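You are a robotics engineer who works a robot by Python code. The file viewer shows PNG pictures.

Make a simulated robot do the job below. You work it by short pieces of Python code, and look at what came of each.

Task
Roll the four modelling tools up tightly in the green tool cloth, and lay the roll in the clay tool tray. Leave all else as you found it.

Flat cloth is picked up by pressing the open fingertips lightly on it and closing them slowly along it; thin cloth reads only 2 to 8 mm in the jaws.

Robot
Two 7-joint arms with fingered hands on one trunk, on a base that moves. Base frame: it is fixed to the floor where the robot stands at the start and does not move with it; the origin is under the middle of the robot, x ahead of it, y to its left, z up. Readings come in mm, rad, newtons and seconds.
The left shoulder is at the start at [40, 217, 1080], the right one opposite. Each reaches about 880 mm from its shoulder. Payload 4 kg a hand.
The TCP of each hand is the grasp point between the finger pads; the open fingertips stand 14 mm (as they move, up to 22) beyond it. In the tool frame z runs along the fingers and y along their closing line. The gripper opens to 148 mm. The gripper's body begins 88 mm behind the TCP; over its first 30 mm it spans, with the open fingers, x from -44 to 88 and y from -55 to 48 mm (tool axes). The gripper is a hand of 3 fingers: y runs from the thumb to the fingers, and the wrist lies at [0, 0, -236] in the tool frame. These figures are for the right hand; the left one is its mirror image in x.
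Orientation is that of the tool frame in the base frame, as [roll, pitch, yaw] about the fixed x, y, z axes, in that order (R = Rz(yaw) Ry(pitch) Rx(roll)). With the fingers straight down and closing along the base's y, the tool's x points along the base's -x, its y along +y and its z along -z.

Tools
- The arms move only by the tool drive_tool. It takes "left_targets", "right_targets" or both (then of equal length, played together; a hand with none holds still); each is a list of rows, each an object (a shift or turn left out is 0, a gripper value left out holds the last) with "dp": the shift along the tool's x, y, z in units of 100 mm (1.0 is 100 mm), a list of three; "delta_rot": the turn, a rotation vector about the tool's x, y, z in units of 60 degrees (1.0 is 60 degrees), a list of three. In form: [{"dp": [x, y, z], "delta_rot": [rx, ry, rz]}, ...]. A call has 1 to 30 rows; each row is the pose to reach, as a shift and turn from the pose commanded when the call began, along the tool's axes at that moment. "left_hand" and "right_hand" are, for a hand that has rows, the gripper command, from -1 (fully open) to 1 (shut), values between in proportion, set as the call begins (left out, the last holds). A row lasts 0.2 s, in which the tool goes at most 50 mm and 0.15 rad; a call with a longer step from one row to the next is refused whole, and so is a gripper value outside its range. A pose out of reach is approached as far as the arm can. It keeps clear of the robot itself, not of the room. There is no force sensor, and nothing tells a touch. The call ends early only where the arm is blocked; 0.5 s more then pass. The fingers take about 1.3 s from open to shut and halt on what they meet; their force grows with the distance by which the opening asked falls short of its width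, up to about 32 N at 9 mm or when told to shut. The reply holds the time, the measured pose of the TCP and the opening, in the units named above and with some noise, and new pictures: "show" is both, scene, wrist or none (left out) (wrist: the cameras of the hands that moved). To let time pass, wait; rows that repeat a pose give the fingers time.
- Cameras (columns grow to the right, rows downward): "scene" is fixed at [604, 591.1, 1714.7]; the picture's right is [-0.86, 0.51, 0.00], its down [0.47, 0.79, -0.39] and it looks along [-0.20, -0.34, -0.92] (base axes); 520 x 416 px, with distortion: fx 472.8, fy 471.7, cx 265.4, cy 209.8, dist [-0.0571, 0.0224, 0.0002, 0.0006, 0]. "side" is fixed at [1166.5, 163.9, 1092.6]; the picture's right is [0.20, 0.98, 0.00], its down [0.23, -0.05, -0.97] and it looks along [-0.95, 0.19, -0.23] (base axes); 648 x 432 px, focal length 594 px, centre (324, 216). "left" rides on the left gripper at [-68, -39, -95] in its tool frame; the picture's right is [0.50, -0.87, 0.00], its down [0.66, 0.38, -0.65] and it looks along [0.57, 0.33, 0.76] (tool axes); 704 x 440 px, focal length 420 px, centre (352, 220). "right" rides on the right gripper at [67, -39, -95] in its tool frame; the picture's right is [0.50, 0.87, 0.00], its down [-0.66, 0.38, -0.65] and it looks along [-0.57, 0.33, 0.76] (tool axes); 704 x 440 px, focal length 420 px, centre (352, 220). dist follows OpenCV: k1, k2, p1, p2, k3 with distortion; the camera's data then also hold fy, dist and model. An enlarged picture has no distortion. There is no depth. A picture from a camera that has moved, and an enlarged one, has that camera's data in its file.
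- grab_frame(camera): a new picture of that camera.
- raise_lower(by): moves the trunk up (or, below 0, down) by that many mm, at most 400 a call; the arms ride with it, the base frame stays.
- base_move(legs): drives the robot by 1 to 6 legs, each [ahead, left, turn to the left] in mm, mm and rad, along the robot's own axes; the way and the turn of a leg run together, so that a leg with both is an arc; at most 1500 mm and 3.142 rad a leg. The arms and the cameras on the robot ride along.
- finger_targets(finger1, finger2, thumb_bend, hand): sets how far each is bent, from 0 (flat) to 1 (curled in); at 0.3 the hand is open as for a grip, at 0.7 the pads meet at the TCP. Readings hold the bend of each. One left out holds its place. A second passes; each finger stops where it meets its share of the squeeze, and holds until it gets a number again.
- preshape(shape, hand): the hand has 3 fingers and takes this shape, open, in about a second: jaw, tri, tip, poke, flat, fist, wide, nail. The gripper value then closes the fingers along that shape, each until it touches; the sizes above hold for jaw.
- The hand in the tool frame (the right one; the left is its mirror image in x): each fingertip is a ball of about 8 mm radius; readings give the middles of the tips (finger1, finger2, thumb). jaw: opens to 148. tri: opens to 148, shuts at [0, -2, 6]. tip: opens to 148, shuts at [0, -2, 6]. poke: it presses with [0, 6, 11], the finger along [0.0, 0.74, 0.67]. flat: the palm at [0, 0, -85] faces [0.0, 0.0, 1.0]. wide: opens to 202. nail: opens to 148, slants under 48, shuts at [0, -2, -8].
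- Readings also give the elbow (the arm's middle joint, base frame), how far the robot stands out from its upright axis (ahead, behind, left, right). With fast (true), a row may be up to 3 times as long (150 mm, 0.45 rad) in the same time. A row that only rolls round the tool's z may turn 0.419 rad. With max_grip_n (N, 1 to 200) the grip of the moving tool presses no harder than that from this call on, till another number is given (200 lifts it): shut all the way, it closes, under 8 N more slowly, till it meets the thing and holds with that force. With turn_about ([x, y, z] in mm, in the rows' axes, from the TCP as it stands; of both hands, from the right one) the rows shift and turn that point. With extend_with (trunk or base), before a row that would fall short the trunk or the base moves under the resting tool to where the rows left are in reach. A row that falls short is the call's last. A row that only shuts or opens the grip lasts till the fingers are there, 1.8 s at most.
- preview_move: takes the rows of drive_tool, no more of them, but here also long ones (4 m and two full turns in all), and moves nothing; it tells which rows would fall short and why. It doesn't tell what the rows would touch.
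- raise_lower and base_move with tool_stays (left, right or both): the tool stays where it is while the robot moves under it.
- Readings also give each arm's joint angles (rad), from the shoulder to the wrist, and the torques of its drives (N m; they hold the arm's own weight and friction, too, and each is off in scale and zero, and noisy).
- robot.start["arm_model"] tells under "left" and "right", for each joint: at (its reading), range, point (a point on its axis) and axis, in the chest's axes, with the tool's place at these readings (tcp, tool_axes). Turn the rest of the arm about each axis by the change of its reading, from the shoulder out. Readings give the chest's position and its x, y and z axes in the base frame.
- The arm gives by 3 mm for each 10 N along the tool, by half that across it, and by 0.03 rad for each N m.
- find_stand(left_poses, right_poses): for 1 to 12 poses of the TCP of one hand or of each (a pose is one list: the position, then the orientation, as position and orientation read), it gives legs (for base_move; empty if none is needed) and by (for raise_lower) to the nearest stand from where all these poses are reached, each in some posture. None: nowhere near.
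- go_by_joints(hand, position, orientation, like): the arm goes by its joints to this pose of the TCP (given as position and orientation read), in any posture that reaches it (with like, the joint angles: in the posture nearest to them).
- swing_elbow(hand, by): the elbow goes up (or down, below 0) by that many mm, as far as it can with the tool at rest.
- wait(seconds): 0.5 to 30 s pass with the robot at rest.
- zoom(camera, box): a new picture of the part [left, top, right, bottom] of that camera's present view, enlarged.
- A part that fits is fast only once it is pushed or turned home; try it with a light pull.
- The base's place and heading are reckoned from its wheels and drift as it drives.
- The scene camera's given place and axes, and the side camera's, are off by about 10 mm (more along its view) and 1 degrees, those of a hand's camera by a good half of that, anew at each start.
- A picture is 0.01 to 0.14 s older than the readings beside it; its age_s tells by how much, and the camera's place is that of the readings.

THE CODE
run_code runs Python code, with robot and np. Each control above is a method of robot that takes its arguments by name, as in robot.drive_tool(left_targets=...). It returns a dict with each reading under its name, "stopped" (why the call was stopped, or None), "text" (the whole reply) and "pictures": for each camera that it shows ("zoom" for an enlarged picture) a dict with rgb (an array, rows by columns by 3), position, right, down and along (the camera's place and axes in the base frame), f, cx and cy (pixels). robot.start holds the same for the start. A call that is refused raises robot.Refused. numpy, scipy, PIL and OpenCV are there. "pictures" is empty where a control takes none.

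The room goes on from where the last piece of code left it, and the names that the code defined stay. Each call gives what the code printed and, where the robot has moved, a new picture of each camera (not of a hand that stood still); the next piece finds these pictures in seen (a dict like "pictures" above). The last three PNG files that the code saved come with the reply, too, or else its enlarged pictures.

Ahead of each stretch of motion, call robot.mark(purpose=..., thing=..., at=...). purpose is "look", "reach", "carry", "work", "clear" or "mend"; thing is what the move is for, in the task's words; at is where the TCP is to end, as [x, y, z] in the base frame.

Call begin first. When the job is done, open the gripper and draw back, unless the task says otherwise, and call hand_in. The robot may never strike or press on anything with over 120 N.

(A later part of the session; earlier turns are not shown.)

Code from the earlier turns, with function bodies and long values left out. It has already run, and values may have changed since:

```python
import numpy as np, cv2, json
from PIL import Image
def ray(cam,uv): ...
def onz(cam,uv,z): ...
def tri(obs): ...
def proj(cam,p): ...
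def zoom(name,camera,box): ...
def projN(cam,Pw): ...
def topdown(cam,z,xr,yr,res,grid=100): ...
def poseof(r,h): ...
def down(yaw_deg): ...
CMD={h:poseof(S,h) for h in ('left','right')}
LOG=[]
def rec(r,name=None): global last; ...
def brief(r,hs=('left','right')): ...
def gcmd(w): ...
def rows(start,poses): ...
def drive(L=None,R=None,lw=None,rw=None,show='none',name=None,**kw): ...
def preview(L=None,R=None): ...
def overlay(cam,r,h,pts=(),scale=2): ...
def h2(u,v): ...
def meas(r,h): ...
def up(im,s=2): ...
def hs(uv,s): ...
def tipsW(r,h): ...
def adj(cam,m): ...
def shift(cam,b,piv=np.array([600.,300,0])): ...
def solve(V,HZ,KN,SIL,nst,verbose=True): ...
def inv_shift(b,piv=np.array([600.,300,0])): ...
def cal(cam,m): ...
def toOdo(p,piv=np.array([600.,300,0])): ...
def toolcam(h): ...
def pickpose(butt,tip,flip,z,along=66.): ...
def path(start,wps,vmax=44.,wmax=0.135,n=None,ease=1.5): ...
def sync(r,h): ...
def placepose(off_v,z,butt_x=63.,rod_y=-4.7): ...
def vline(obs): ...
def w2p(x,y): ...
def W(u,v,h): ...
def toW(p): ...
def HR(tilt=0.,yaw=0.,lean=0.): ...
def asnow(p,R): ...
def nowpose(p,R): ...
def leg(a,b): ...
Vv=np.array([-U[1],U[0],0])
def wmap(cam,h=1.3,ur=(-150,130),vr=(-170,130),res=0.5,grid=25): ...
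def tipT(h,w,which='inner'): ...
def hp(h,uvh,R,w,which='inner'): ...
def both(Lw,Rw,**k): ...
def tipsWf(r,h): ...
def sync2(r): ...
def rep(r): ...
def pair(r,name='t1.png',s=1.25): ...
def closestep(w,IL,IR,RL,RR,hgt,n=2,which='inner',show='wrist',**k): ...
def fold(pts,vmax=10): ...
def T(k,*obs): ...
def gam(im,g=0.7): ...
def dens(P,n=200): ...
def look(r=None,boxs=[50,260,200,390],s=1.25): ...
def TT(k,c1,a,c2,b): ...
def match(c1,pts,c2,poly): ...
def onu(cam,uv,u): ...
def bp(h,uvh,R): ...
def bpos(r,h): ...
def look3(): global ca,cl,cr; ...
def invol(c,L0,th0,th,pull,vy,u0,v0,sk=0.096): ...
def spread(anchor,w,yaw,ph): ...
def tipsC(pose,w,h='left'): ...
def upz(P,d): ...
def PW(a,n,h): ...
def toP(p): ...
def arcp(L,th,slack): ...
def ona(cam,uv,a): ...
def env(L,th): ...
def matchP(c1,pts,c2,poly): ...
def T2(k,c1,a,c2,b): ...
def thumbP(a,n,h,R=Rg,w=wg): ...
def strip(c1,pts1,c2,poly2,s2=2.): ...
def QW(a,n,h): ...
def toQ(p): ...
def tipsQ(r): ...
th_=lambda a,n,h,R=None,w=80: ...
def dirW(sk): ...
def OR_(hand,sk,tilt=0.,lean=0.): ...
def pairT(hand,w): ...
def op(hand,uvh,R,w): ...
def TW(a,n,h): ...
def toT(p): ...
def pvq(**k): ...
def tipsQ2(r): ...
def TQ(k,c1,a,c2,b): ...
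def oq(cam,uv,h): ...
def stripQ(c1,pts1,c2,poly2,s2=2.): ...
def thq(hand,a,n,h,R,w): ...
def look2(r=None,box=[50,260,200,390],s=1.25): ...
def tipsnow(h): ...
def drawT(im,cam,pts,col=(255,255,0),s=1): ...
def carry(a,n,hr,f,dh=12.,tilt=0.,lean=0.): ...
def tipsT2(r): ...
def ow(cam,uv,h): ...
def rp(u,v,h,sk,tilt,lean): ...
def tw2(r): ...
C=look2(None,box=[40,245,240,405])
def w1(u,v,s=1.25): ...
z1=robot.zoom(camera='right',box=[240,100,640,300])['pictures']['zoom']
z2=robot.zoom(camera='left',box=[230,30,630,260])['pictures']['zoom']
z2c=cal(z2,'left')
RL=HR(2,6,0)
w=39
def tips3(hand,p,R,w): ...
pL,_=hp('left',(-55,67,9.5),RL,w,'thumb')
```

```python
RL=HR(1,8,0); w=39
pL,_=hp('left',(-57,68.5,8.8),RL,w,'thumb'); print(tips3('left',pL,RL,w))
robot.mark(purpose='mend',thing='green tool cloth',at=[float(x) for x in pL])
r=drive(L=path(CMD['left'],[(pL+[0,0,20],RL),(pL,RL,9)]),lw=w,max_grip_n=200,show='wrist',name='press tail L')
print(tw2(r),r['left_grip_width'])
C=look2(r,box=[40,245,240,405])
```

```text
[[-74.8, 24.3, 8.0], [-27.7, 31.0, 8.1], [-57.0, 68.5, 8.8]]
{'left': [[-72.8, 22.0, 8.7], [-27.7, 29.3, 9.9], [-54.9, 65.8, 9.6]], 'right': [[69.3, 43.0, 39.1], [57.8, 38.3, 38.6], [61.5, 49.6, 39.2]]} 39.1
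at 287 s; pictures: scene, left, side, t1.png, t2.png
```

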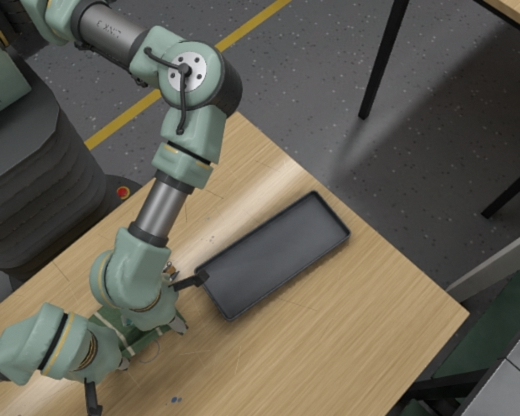

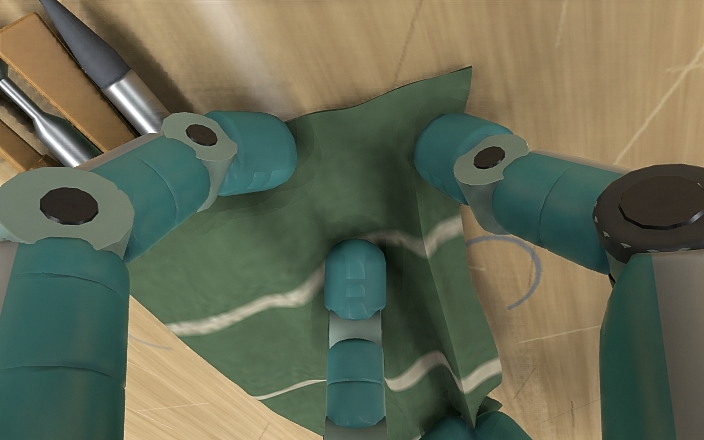

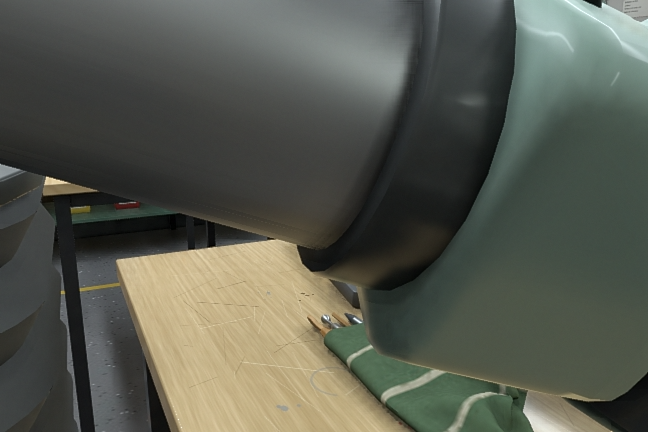

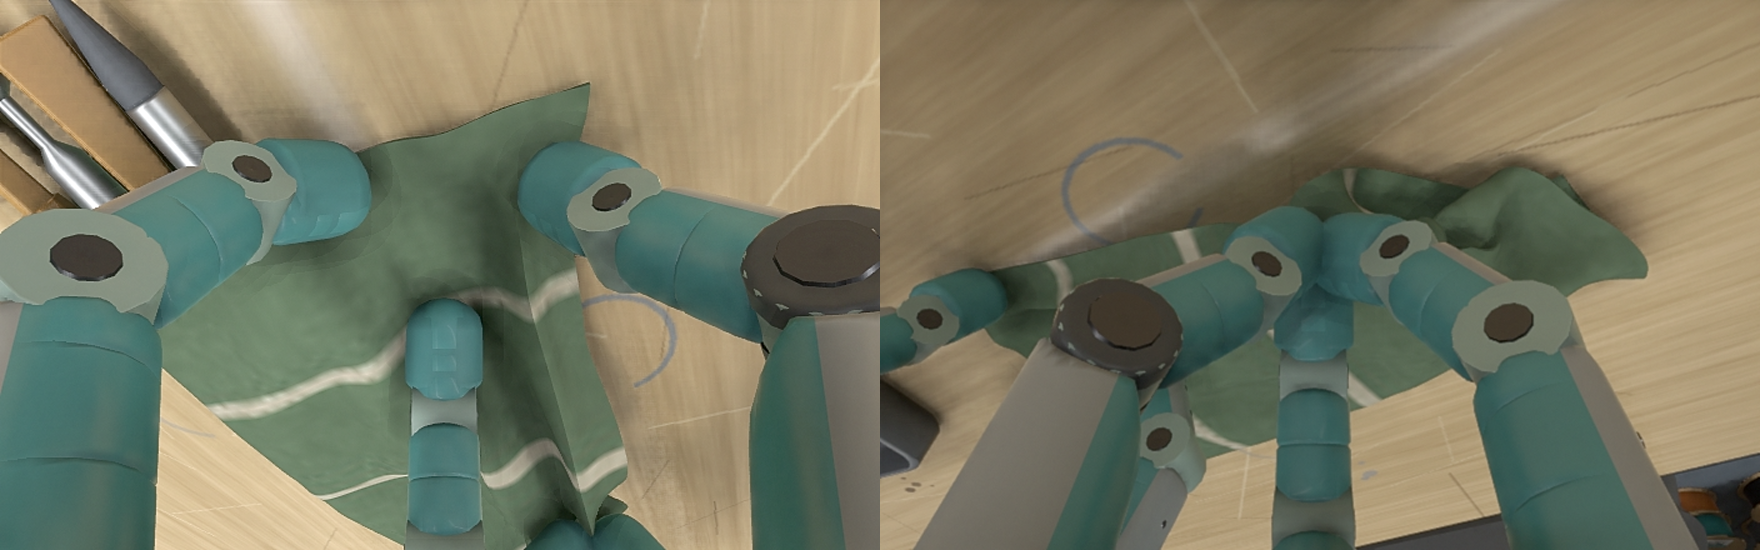

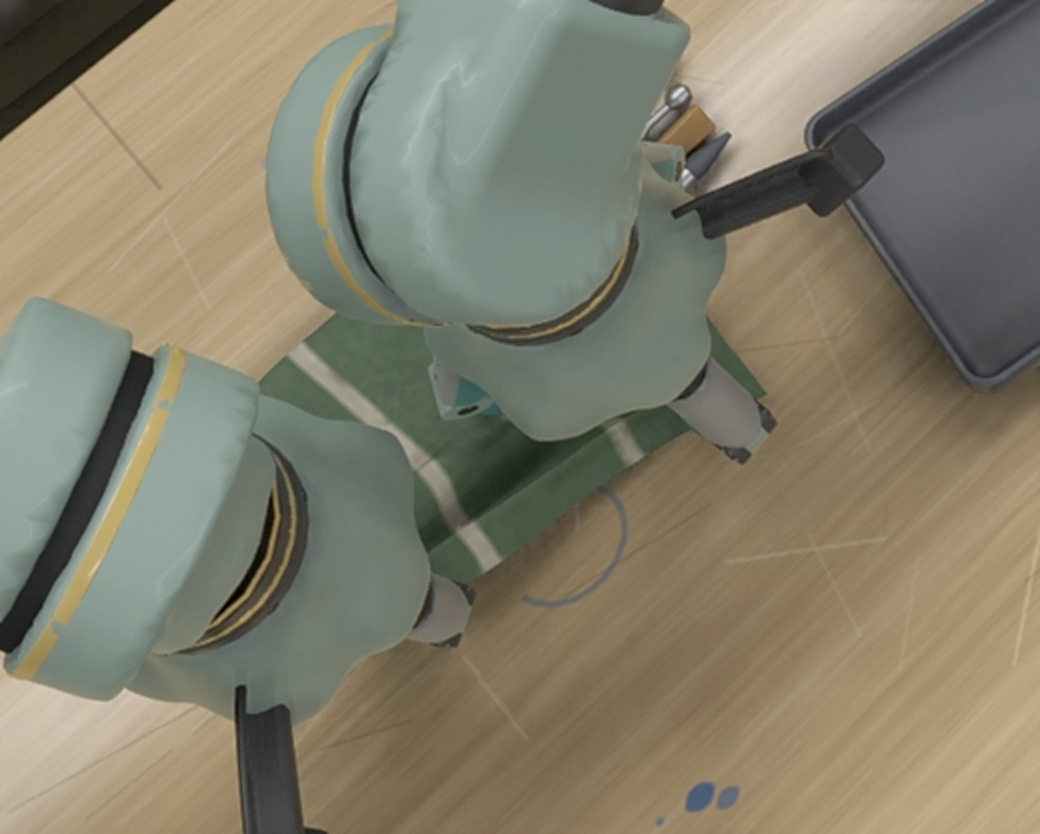

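```python
p0,R0=CMD['left']; d=-8*Vv
rowsL=[(p0+d*min(1,(i+1)/7)+np.array([0,0,-0.6 if i<6 else 0.4]),R0) for i in range(9)]
r=drive(L=rowsL,lw=0,max_grip_n=14,show='wrist',name='pinch tail L')
print(tw2(r),r['left_grip_width'])
C=look2(r,box=[40,245,240,405])
```

```text
{'left': [[-57.8, 26.4, 10.4], [-41.8, 27.6, 11.0], [-52.1, 38.9, 10.2]], 'right': [[69.1, 44.4, 38.7], [57.9, 38.6, 38.8], [59.9, 51.3, 38.3]]} 0.0
at 290 s; pictures: scene, left, side, t1.png, t2.png
```

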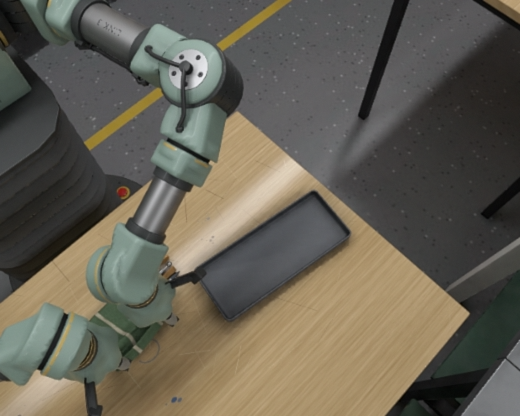

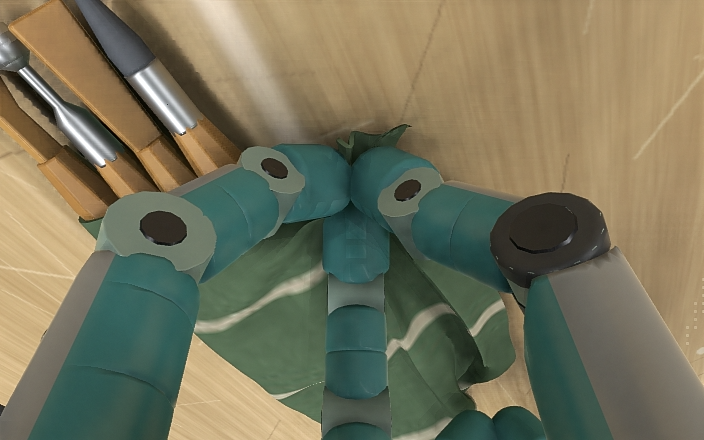

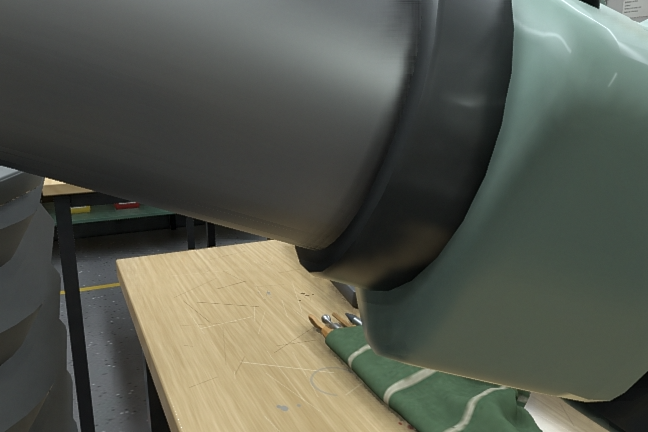

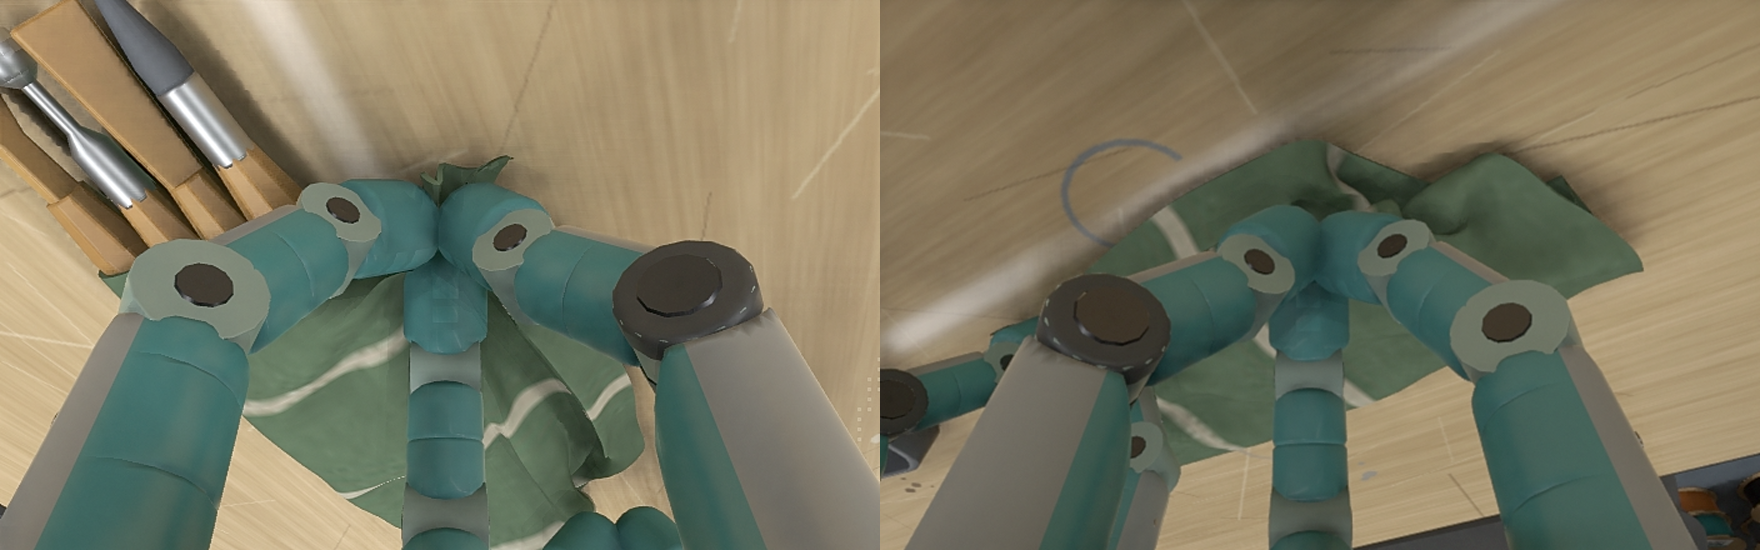

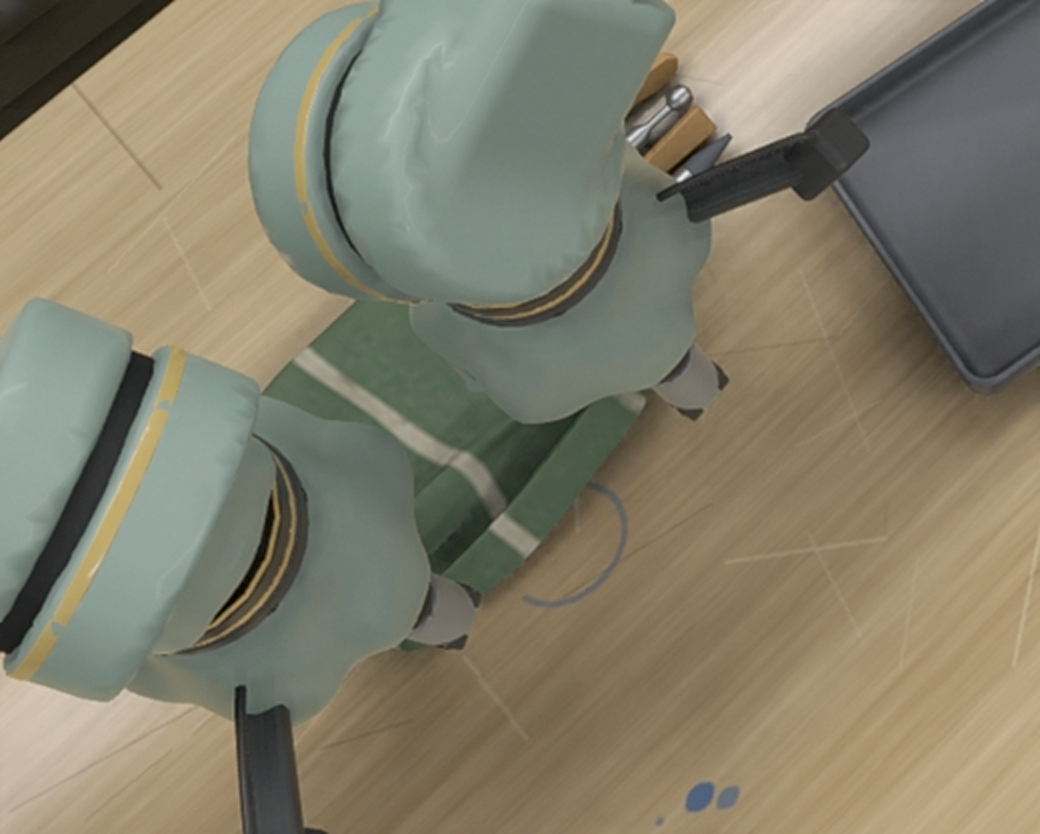

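```python
ims=[wmap(C[k],h=3,ur=(-100,160),vr=(-70,120),res=0.35) for k in ('right','scene')]
Image.fromarray(gam(np.hstack(ims),.75)).save('t1.png')
z1=robot.zoom(camera='right',box=[160,80,640,300])['pictures']['zoom']
Image.fromarray(up(gam(z1['rgb'],.7),2)).save('t2.png')
z=robot.zoom(camera='side',box=[330,310,560,432])['pictures']['zoom']
Image.fromarray(up(gam(z['rgb'],.7),2)).save('t3.png')
p,e=tri([(C['right'],w1(1157-880,211)),(C['scene'],h2(534,550)),(C['left'],w1(630,382))]); print(toW(p),e)
```

```text
[18.4 64.8  8.1] [0.5459590495830305, 0.896261585323888, 1.0795076254047018]
at 290 s; pictures: t1.png, t2.png, t3.png
```

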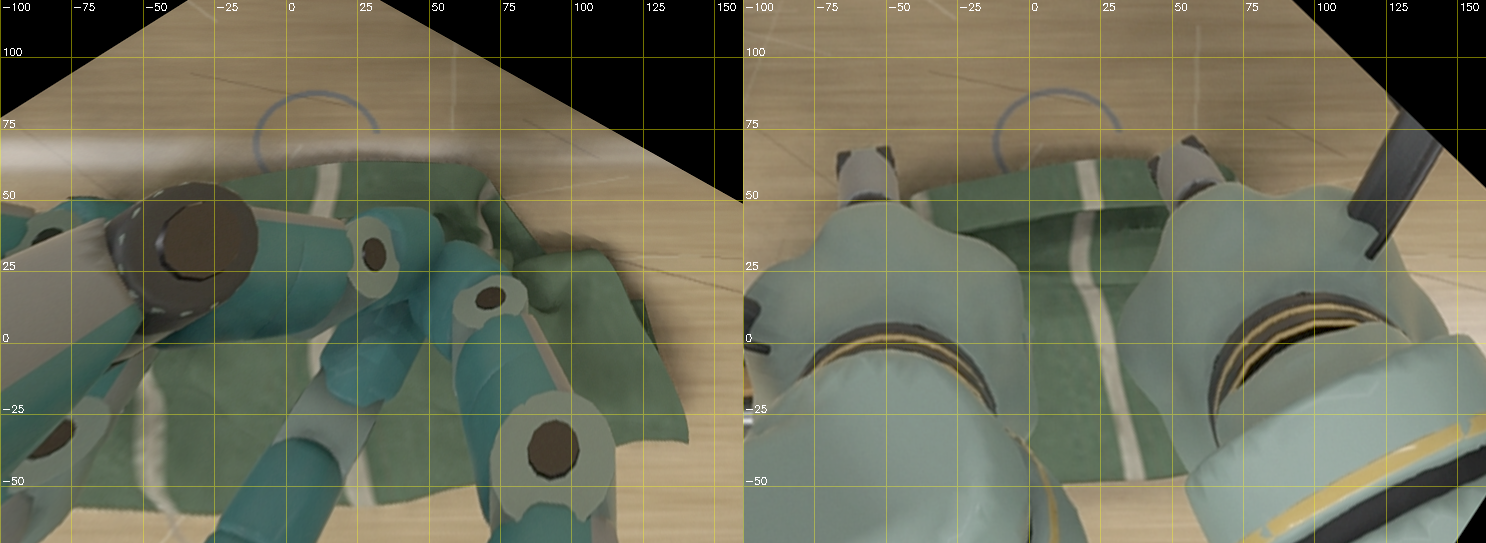

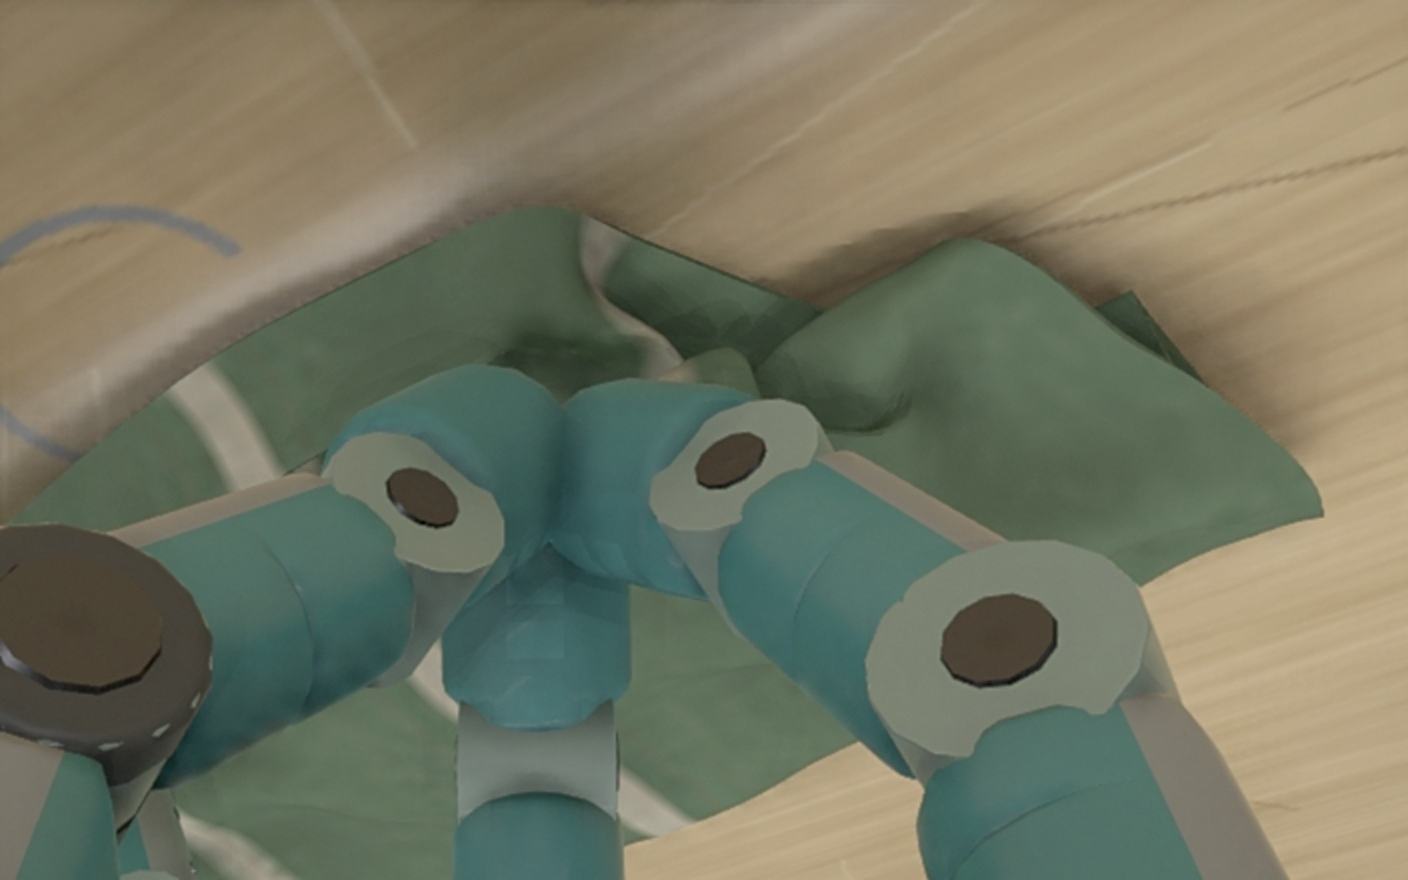

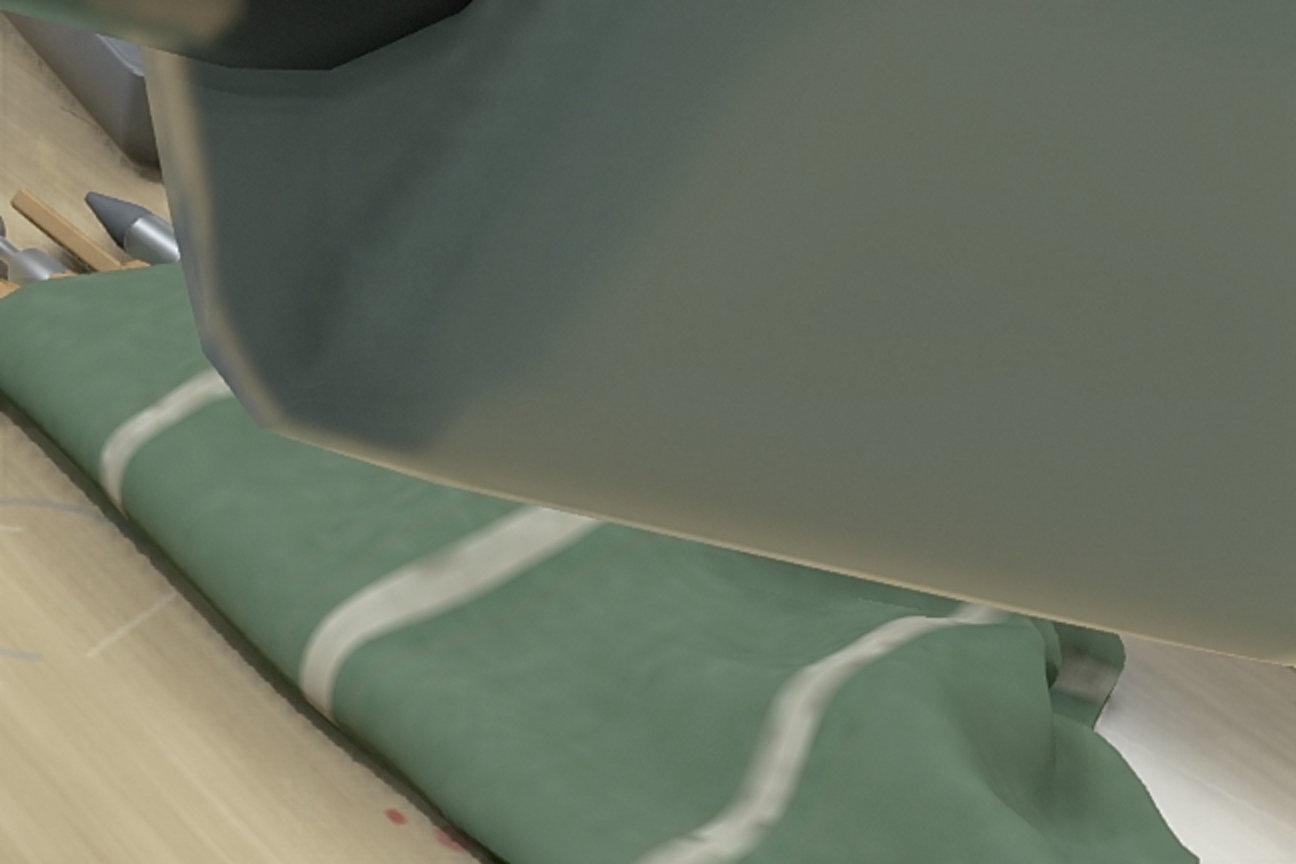

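```python
RR=OR_('right',1,0); w=33
pR,_=op('right',(52,38,8.8),RR,w); print(tips3('right',pR,RR,w),toW(pR))
robot.mark(purpose='mend',thing='green tool cloth',at=[float(x) for x in pR])
r=drive(R=path(CMD['right'],[(pR+[0,0,24],RR,5),(pR,RR,9)]),rw=w,max_grip_n=200,show='wrist',name='press tail R')
print(tw2(r),r['right_grip_width'])
C=look2(r,box=[40,245,240,405])
```

```text
[[88.7, 38.6, 8.8], [52.4, 16.8, 8.8], [51.6, 59.2, 8.8]] [64.2 38.2 14.8]
{'left': [[-57.1, 26.4, 10.2], [-41.1, 27.7, 10.8], [-51.4, 38.9, 10.0]], 'right': [[88.5, 37.8, 10.9], [52.6, 16.3, 11.0], [51.2, 58.7, 11.0]]} 33.8
at 292 s; pictures: scene, right, side, t1.png, t2.png
```

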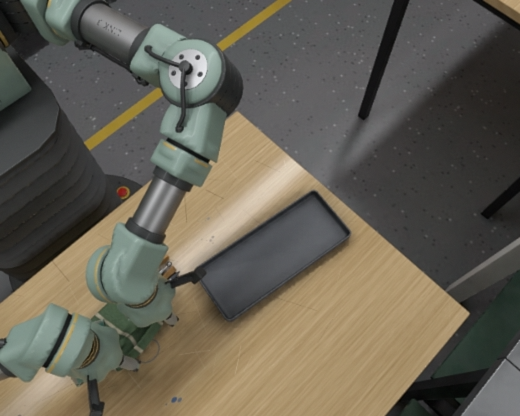

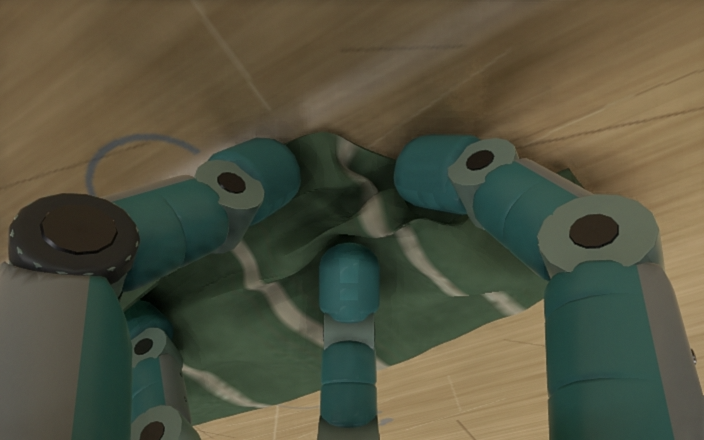

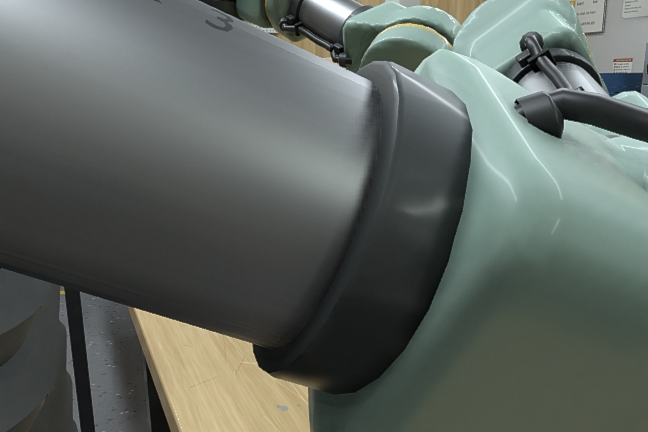

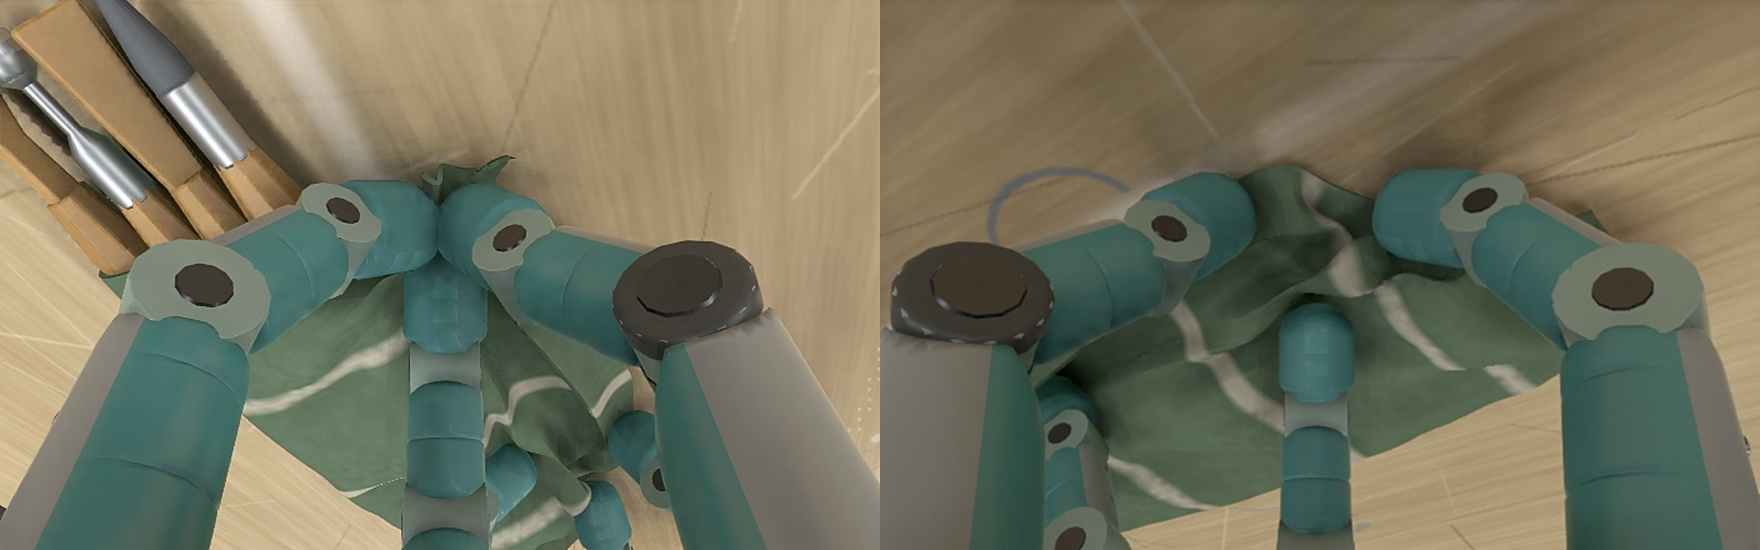

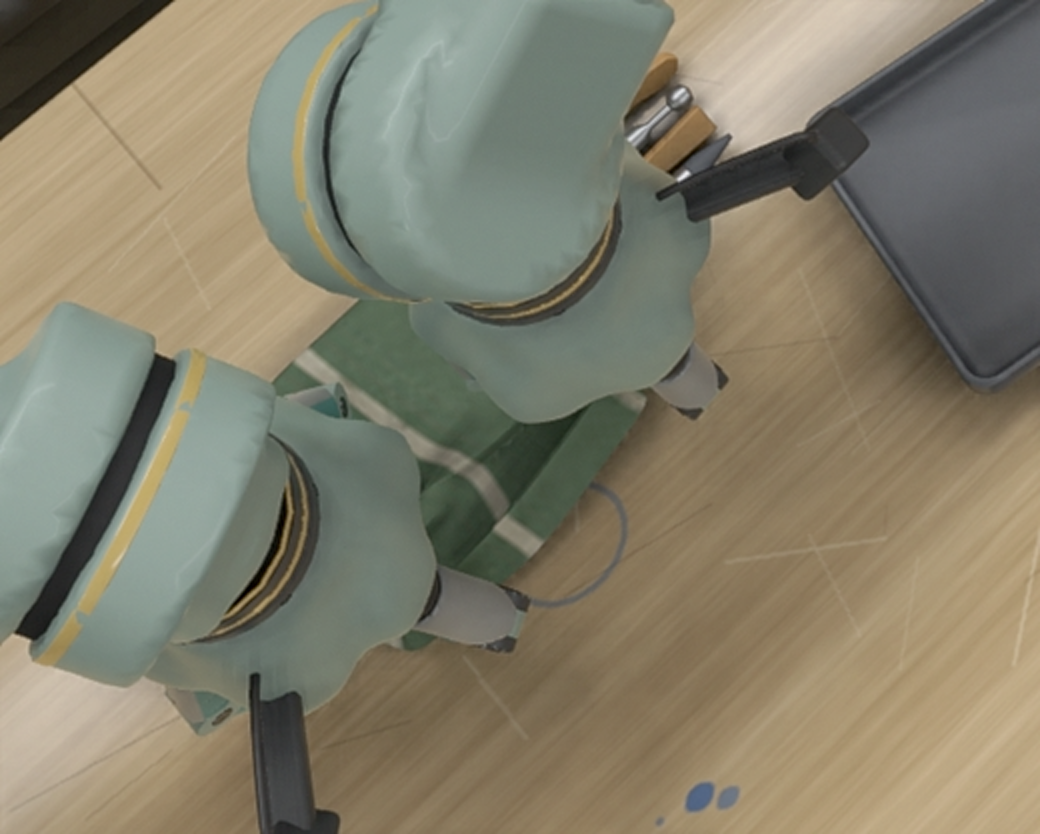

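```python
p0,R0=CMD['right']; d=-2*Vv
rowsR=[(p0+d*min(1,(i+1)/6)+np.array([0,0,0.3 if i<6 else 1.2]),R0) for i in range(8)]
r=drive(R=rowsR,rw=0,max_grip_n=14,name='pinch tail R')
print(tw2(r),r['right_grip_width'])
RL=CMD['left'][1]; RR=CMD['right'][1]
def mid(hand,uvh,R): return hp(hand,uvh,R,0,'mid')
Lw=[mid('left',(-52,26,26),RL)+(9,),mid('left',(-54,10,54),RL)+(16,)]
Rw=[mid('right',(64,31,26),RR)+(9,),mid('right',(64,14,52),RR)+(16,)]
mv=both(Lw,Rw); print(pvq(**mv))
if r['right_grip_width']<3:
    robot.mark(purpose='mend',thing='green tool cloth',at=[float(x) for x in Lw[-1][0]])
    r=drive(**mv,show='wrist',name='lift tail 2')
    print(tw2(r),r['left_grip_width'],r['right_grip_width'])
    C=look2(r,box=[40,245,240,405])
```

```text
{'left': [[-57.1, 26.5, 10.1], [-41.0, 27.8, 10.7], [-51.3, 39.0, 9.9]], 'right': [[72.7, 37.1, 9.7], [56.5, 27.4, 9.6], [58.5, 43.5, 9.1]]} 0.0
every row is in reach
{'left': [[-60.1, 4.1, 53.8], [-44.5, 5.6, 53.2], [-54.8, 16.8, 52.4]], 'right': [[72.6, 12.7, 49.7], [58.4, 5.3, 50.6], [59.8, 21.4, 51.1]]} 0.0 0.0
at 297 s; pictures: scene, right, left, side, t1.png, t2.png
```

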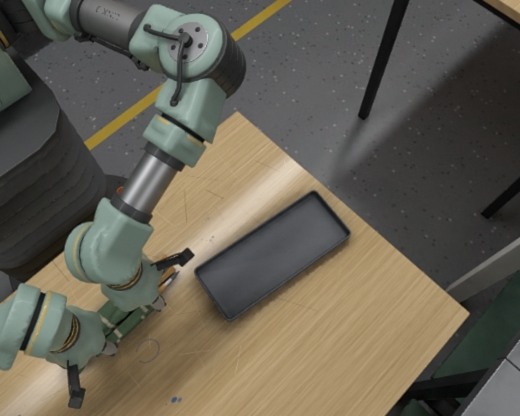

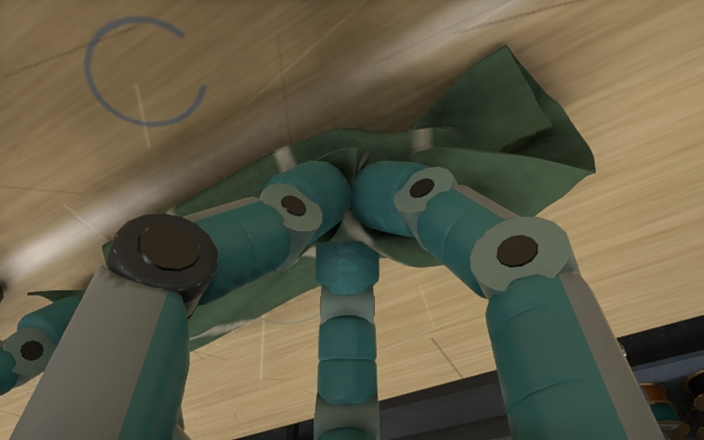

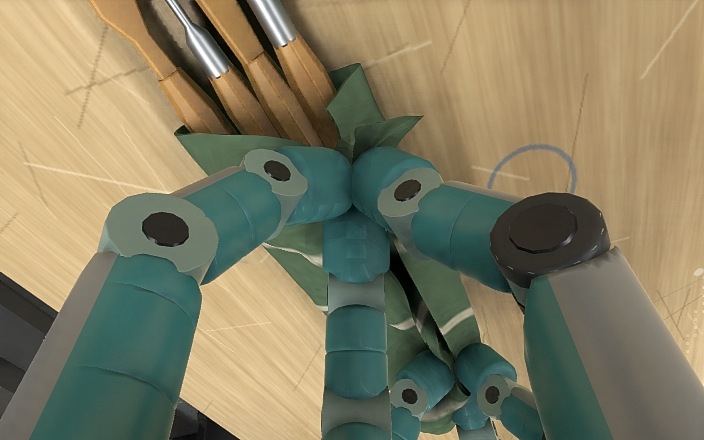

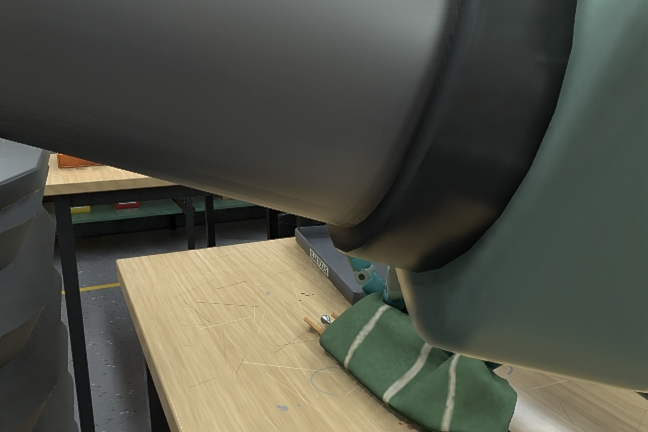

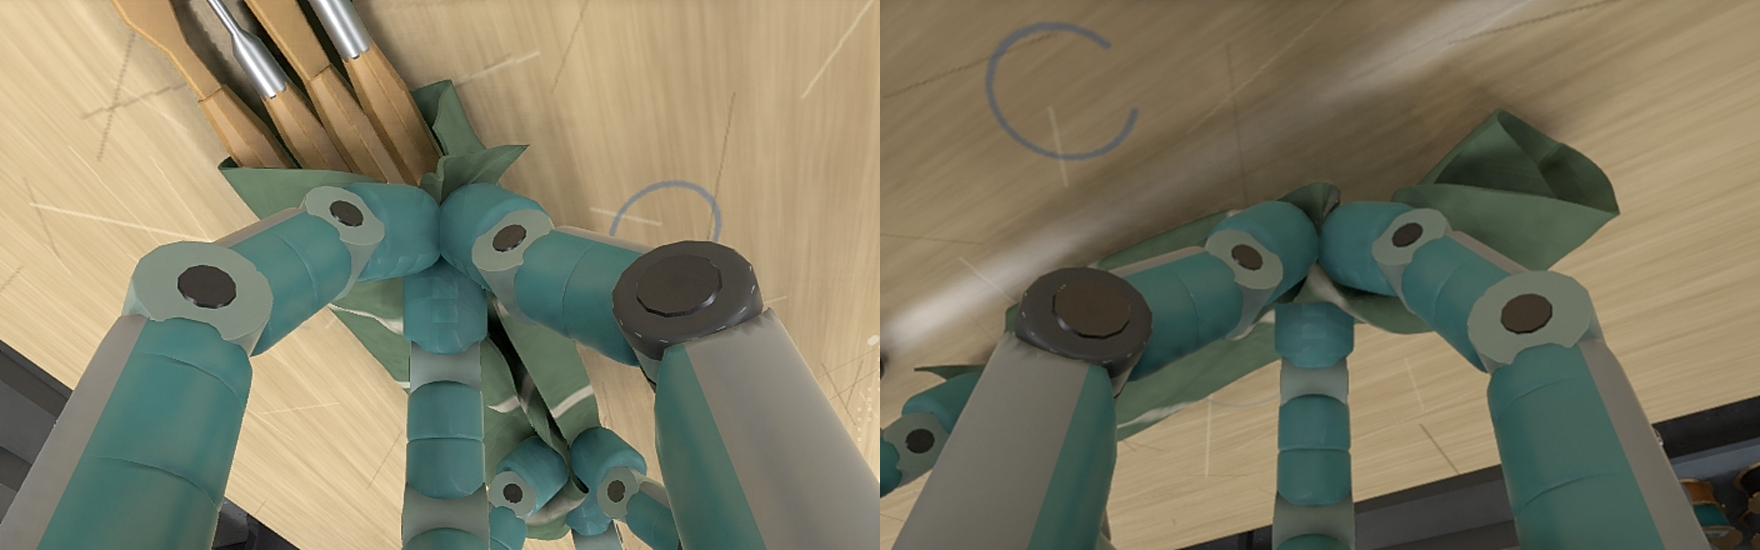

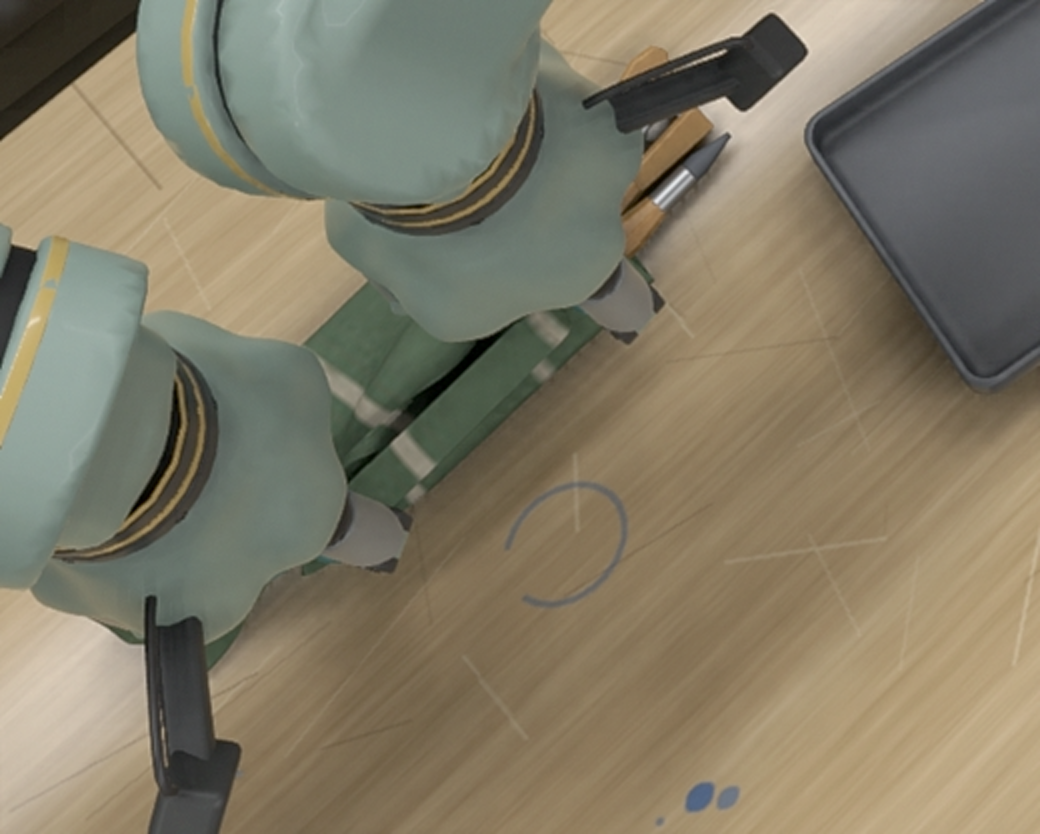

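```python
Lw=[mid('left',p,RL) for p in [(-55,-25,78),(-56,-68,80),(-56,-108,52),(-56,-128,18)]]
Rw=[mid('right',p,RR) for p in [(64,-20,72),(64,-60,73),(64,-97,48),(64,-116,18)]]
mv=both(Lw,Rw,vmax=20); print(len(mv['L']),pvq(**mv))
```

```text
11 every row is in reach
at 299 s; pictures: scene, side
```

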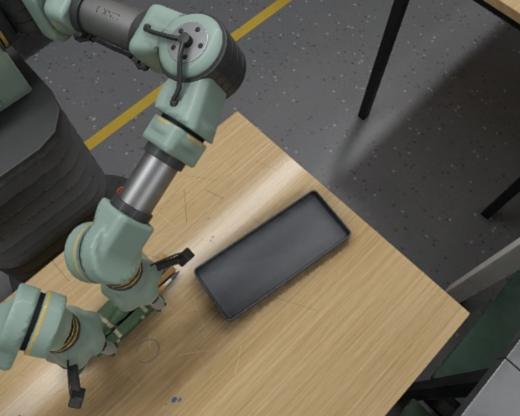

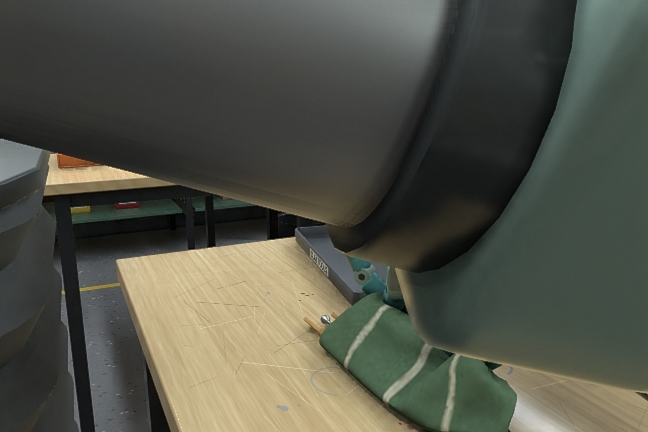

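```python
robot.mark(purpose='mend',thing='green tool cloth',at=[float(x) for x in Lw[-1][0]])
r=drive(**mv,show='wrist',name='open outer layer')
print(tw2(r),r['left_grip_width'],r['right_grip_width'])
C=look2(r,box=[30,230,230,390])
Image.fromarray(gam(wmap(C['scene'],h=8,ur=(-150,160),vr=(-150,70),res=0.3),.75)).save('t3.png')
```

```text
{'left': [[-59.8, -135.8, 21.0], [-45.7, -135.0, 18.9], [-56.0, -123.8, 18.0]], 'right': [[72.2, -118.6, 17.0], [58.0, -126.0, 17.9], [59.4, -109.8, 18.4]]} 0.0 0.0
at 304 s; pictures: scene, right, left, side, t1.png, t2.png, t3.png
```

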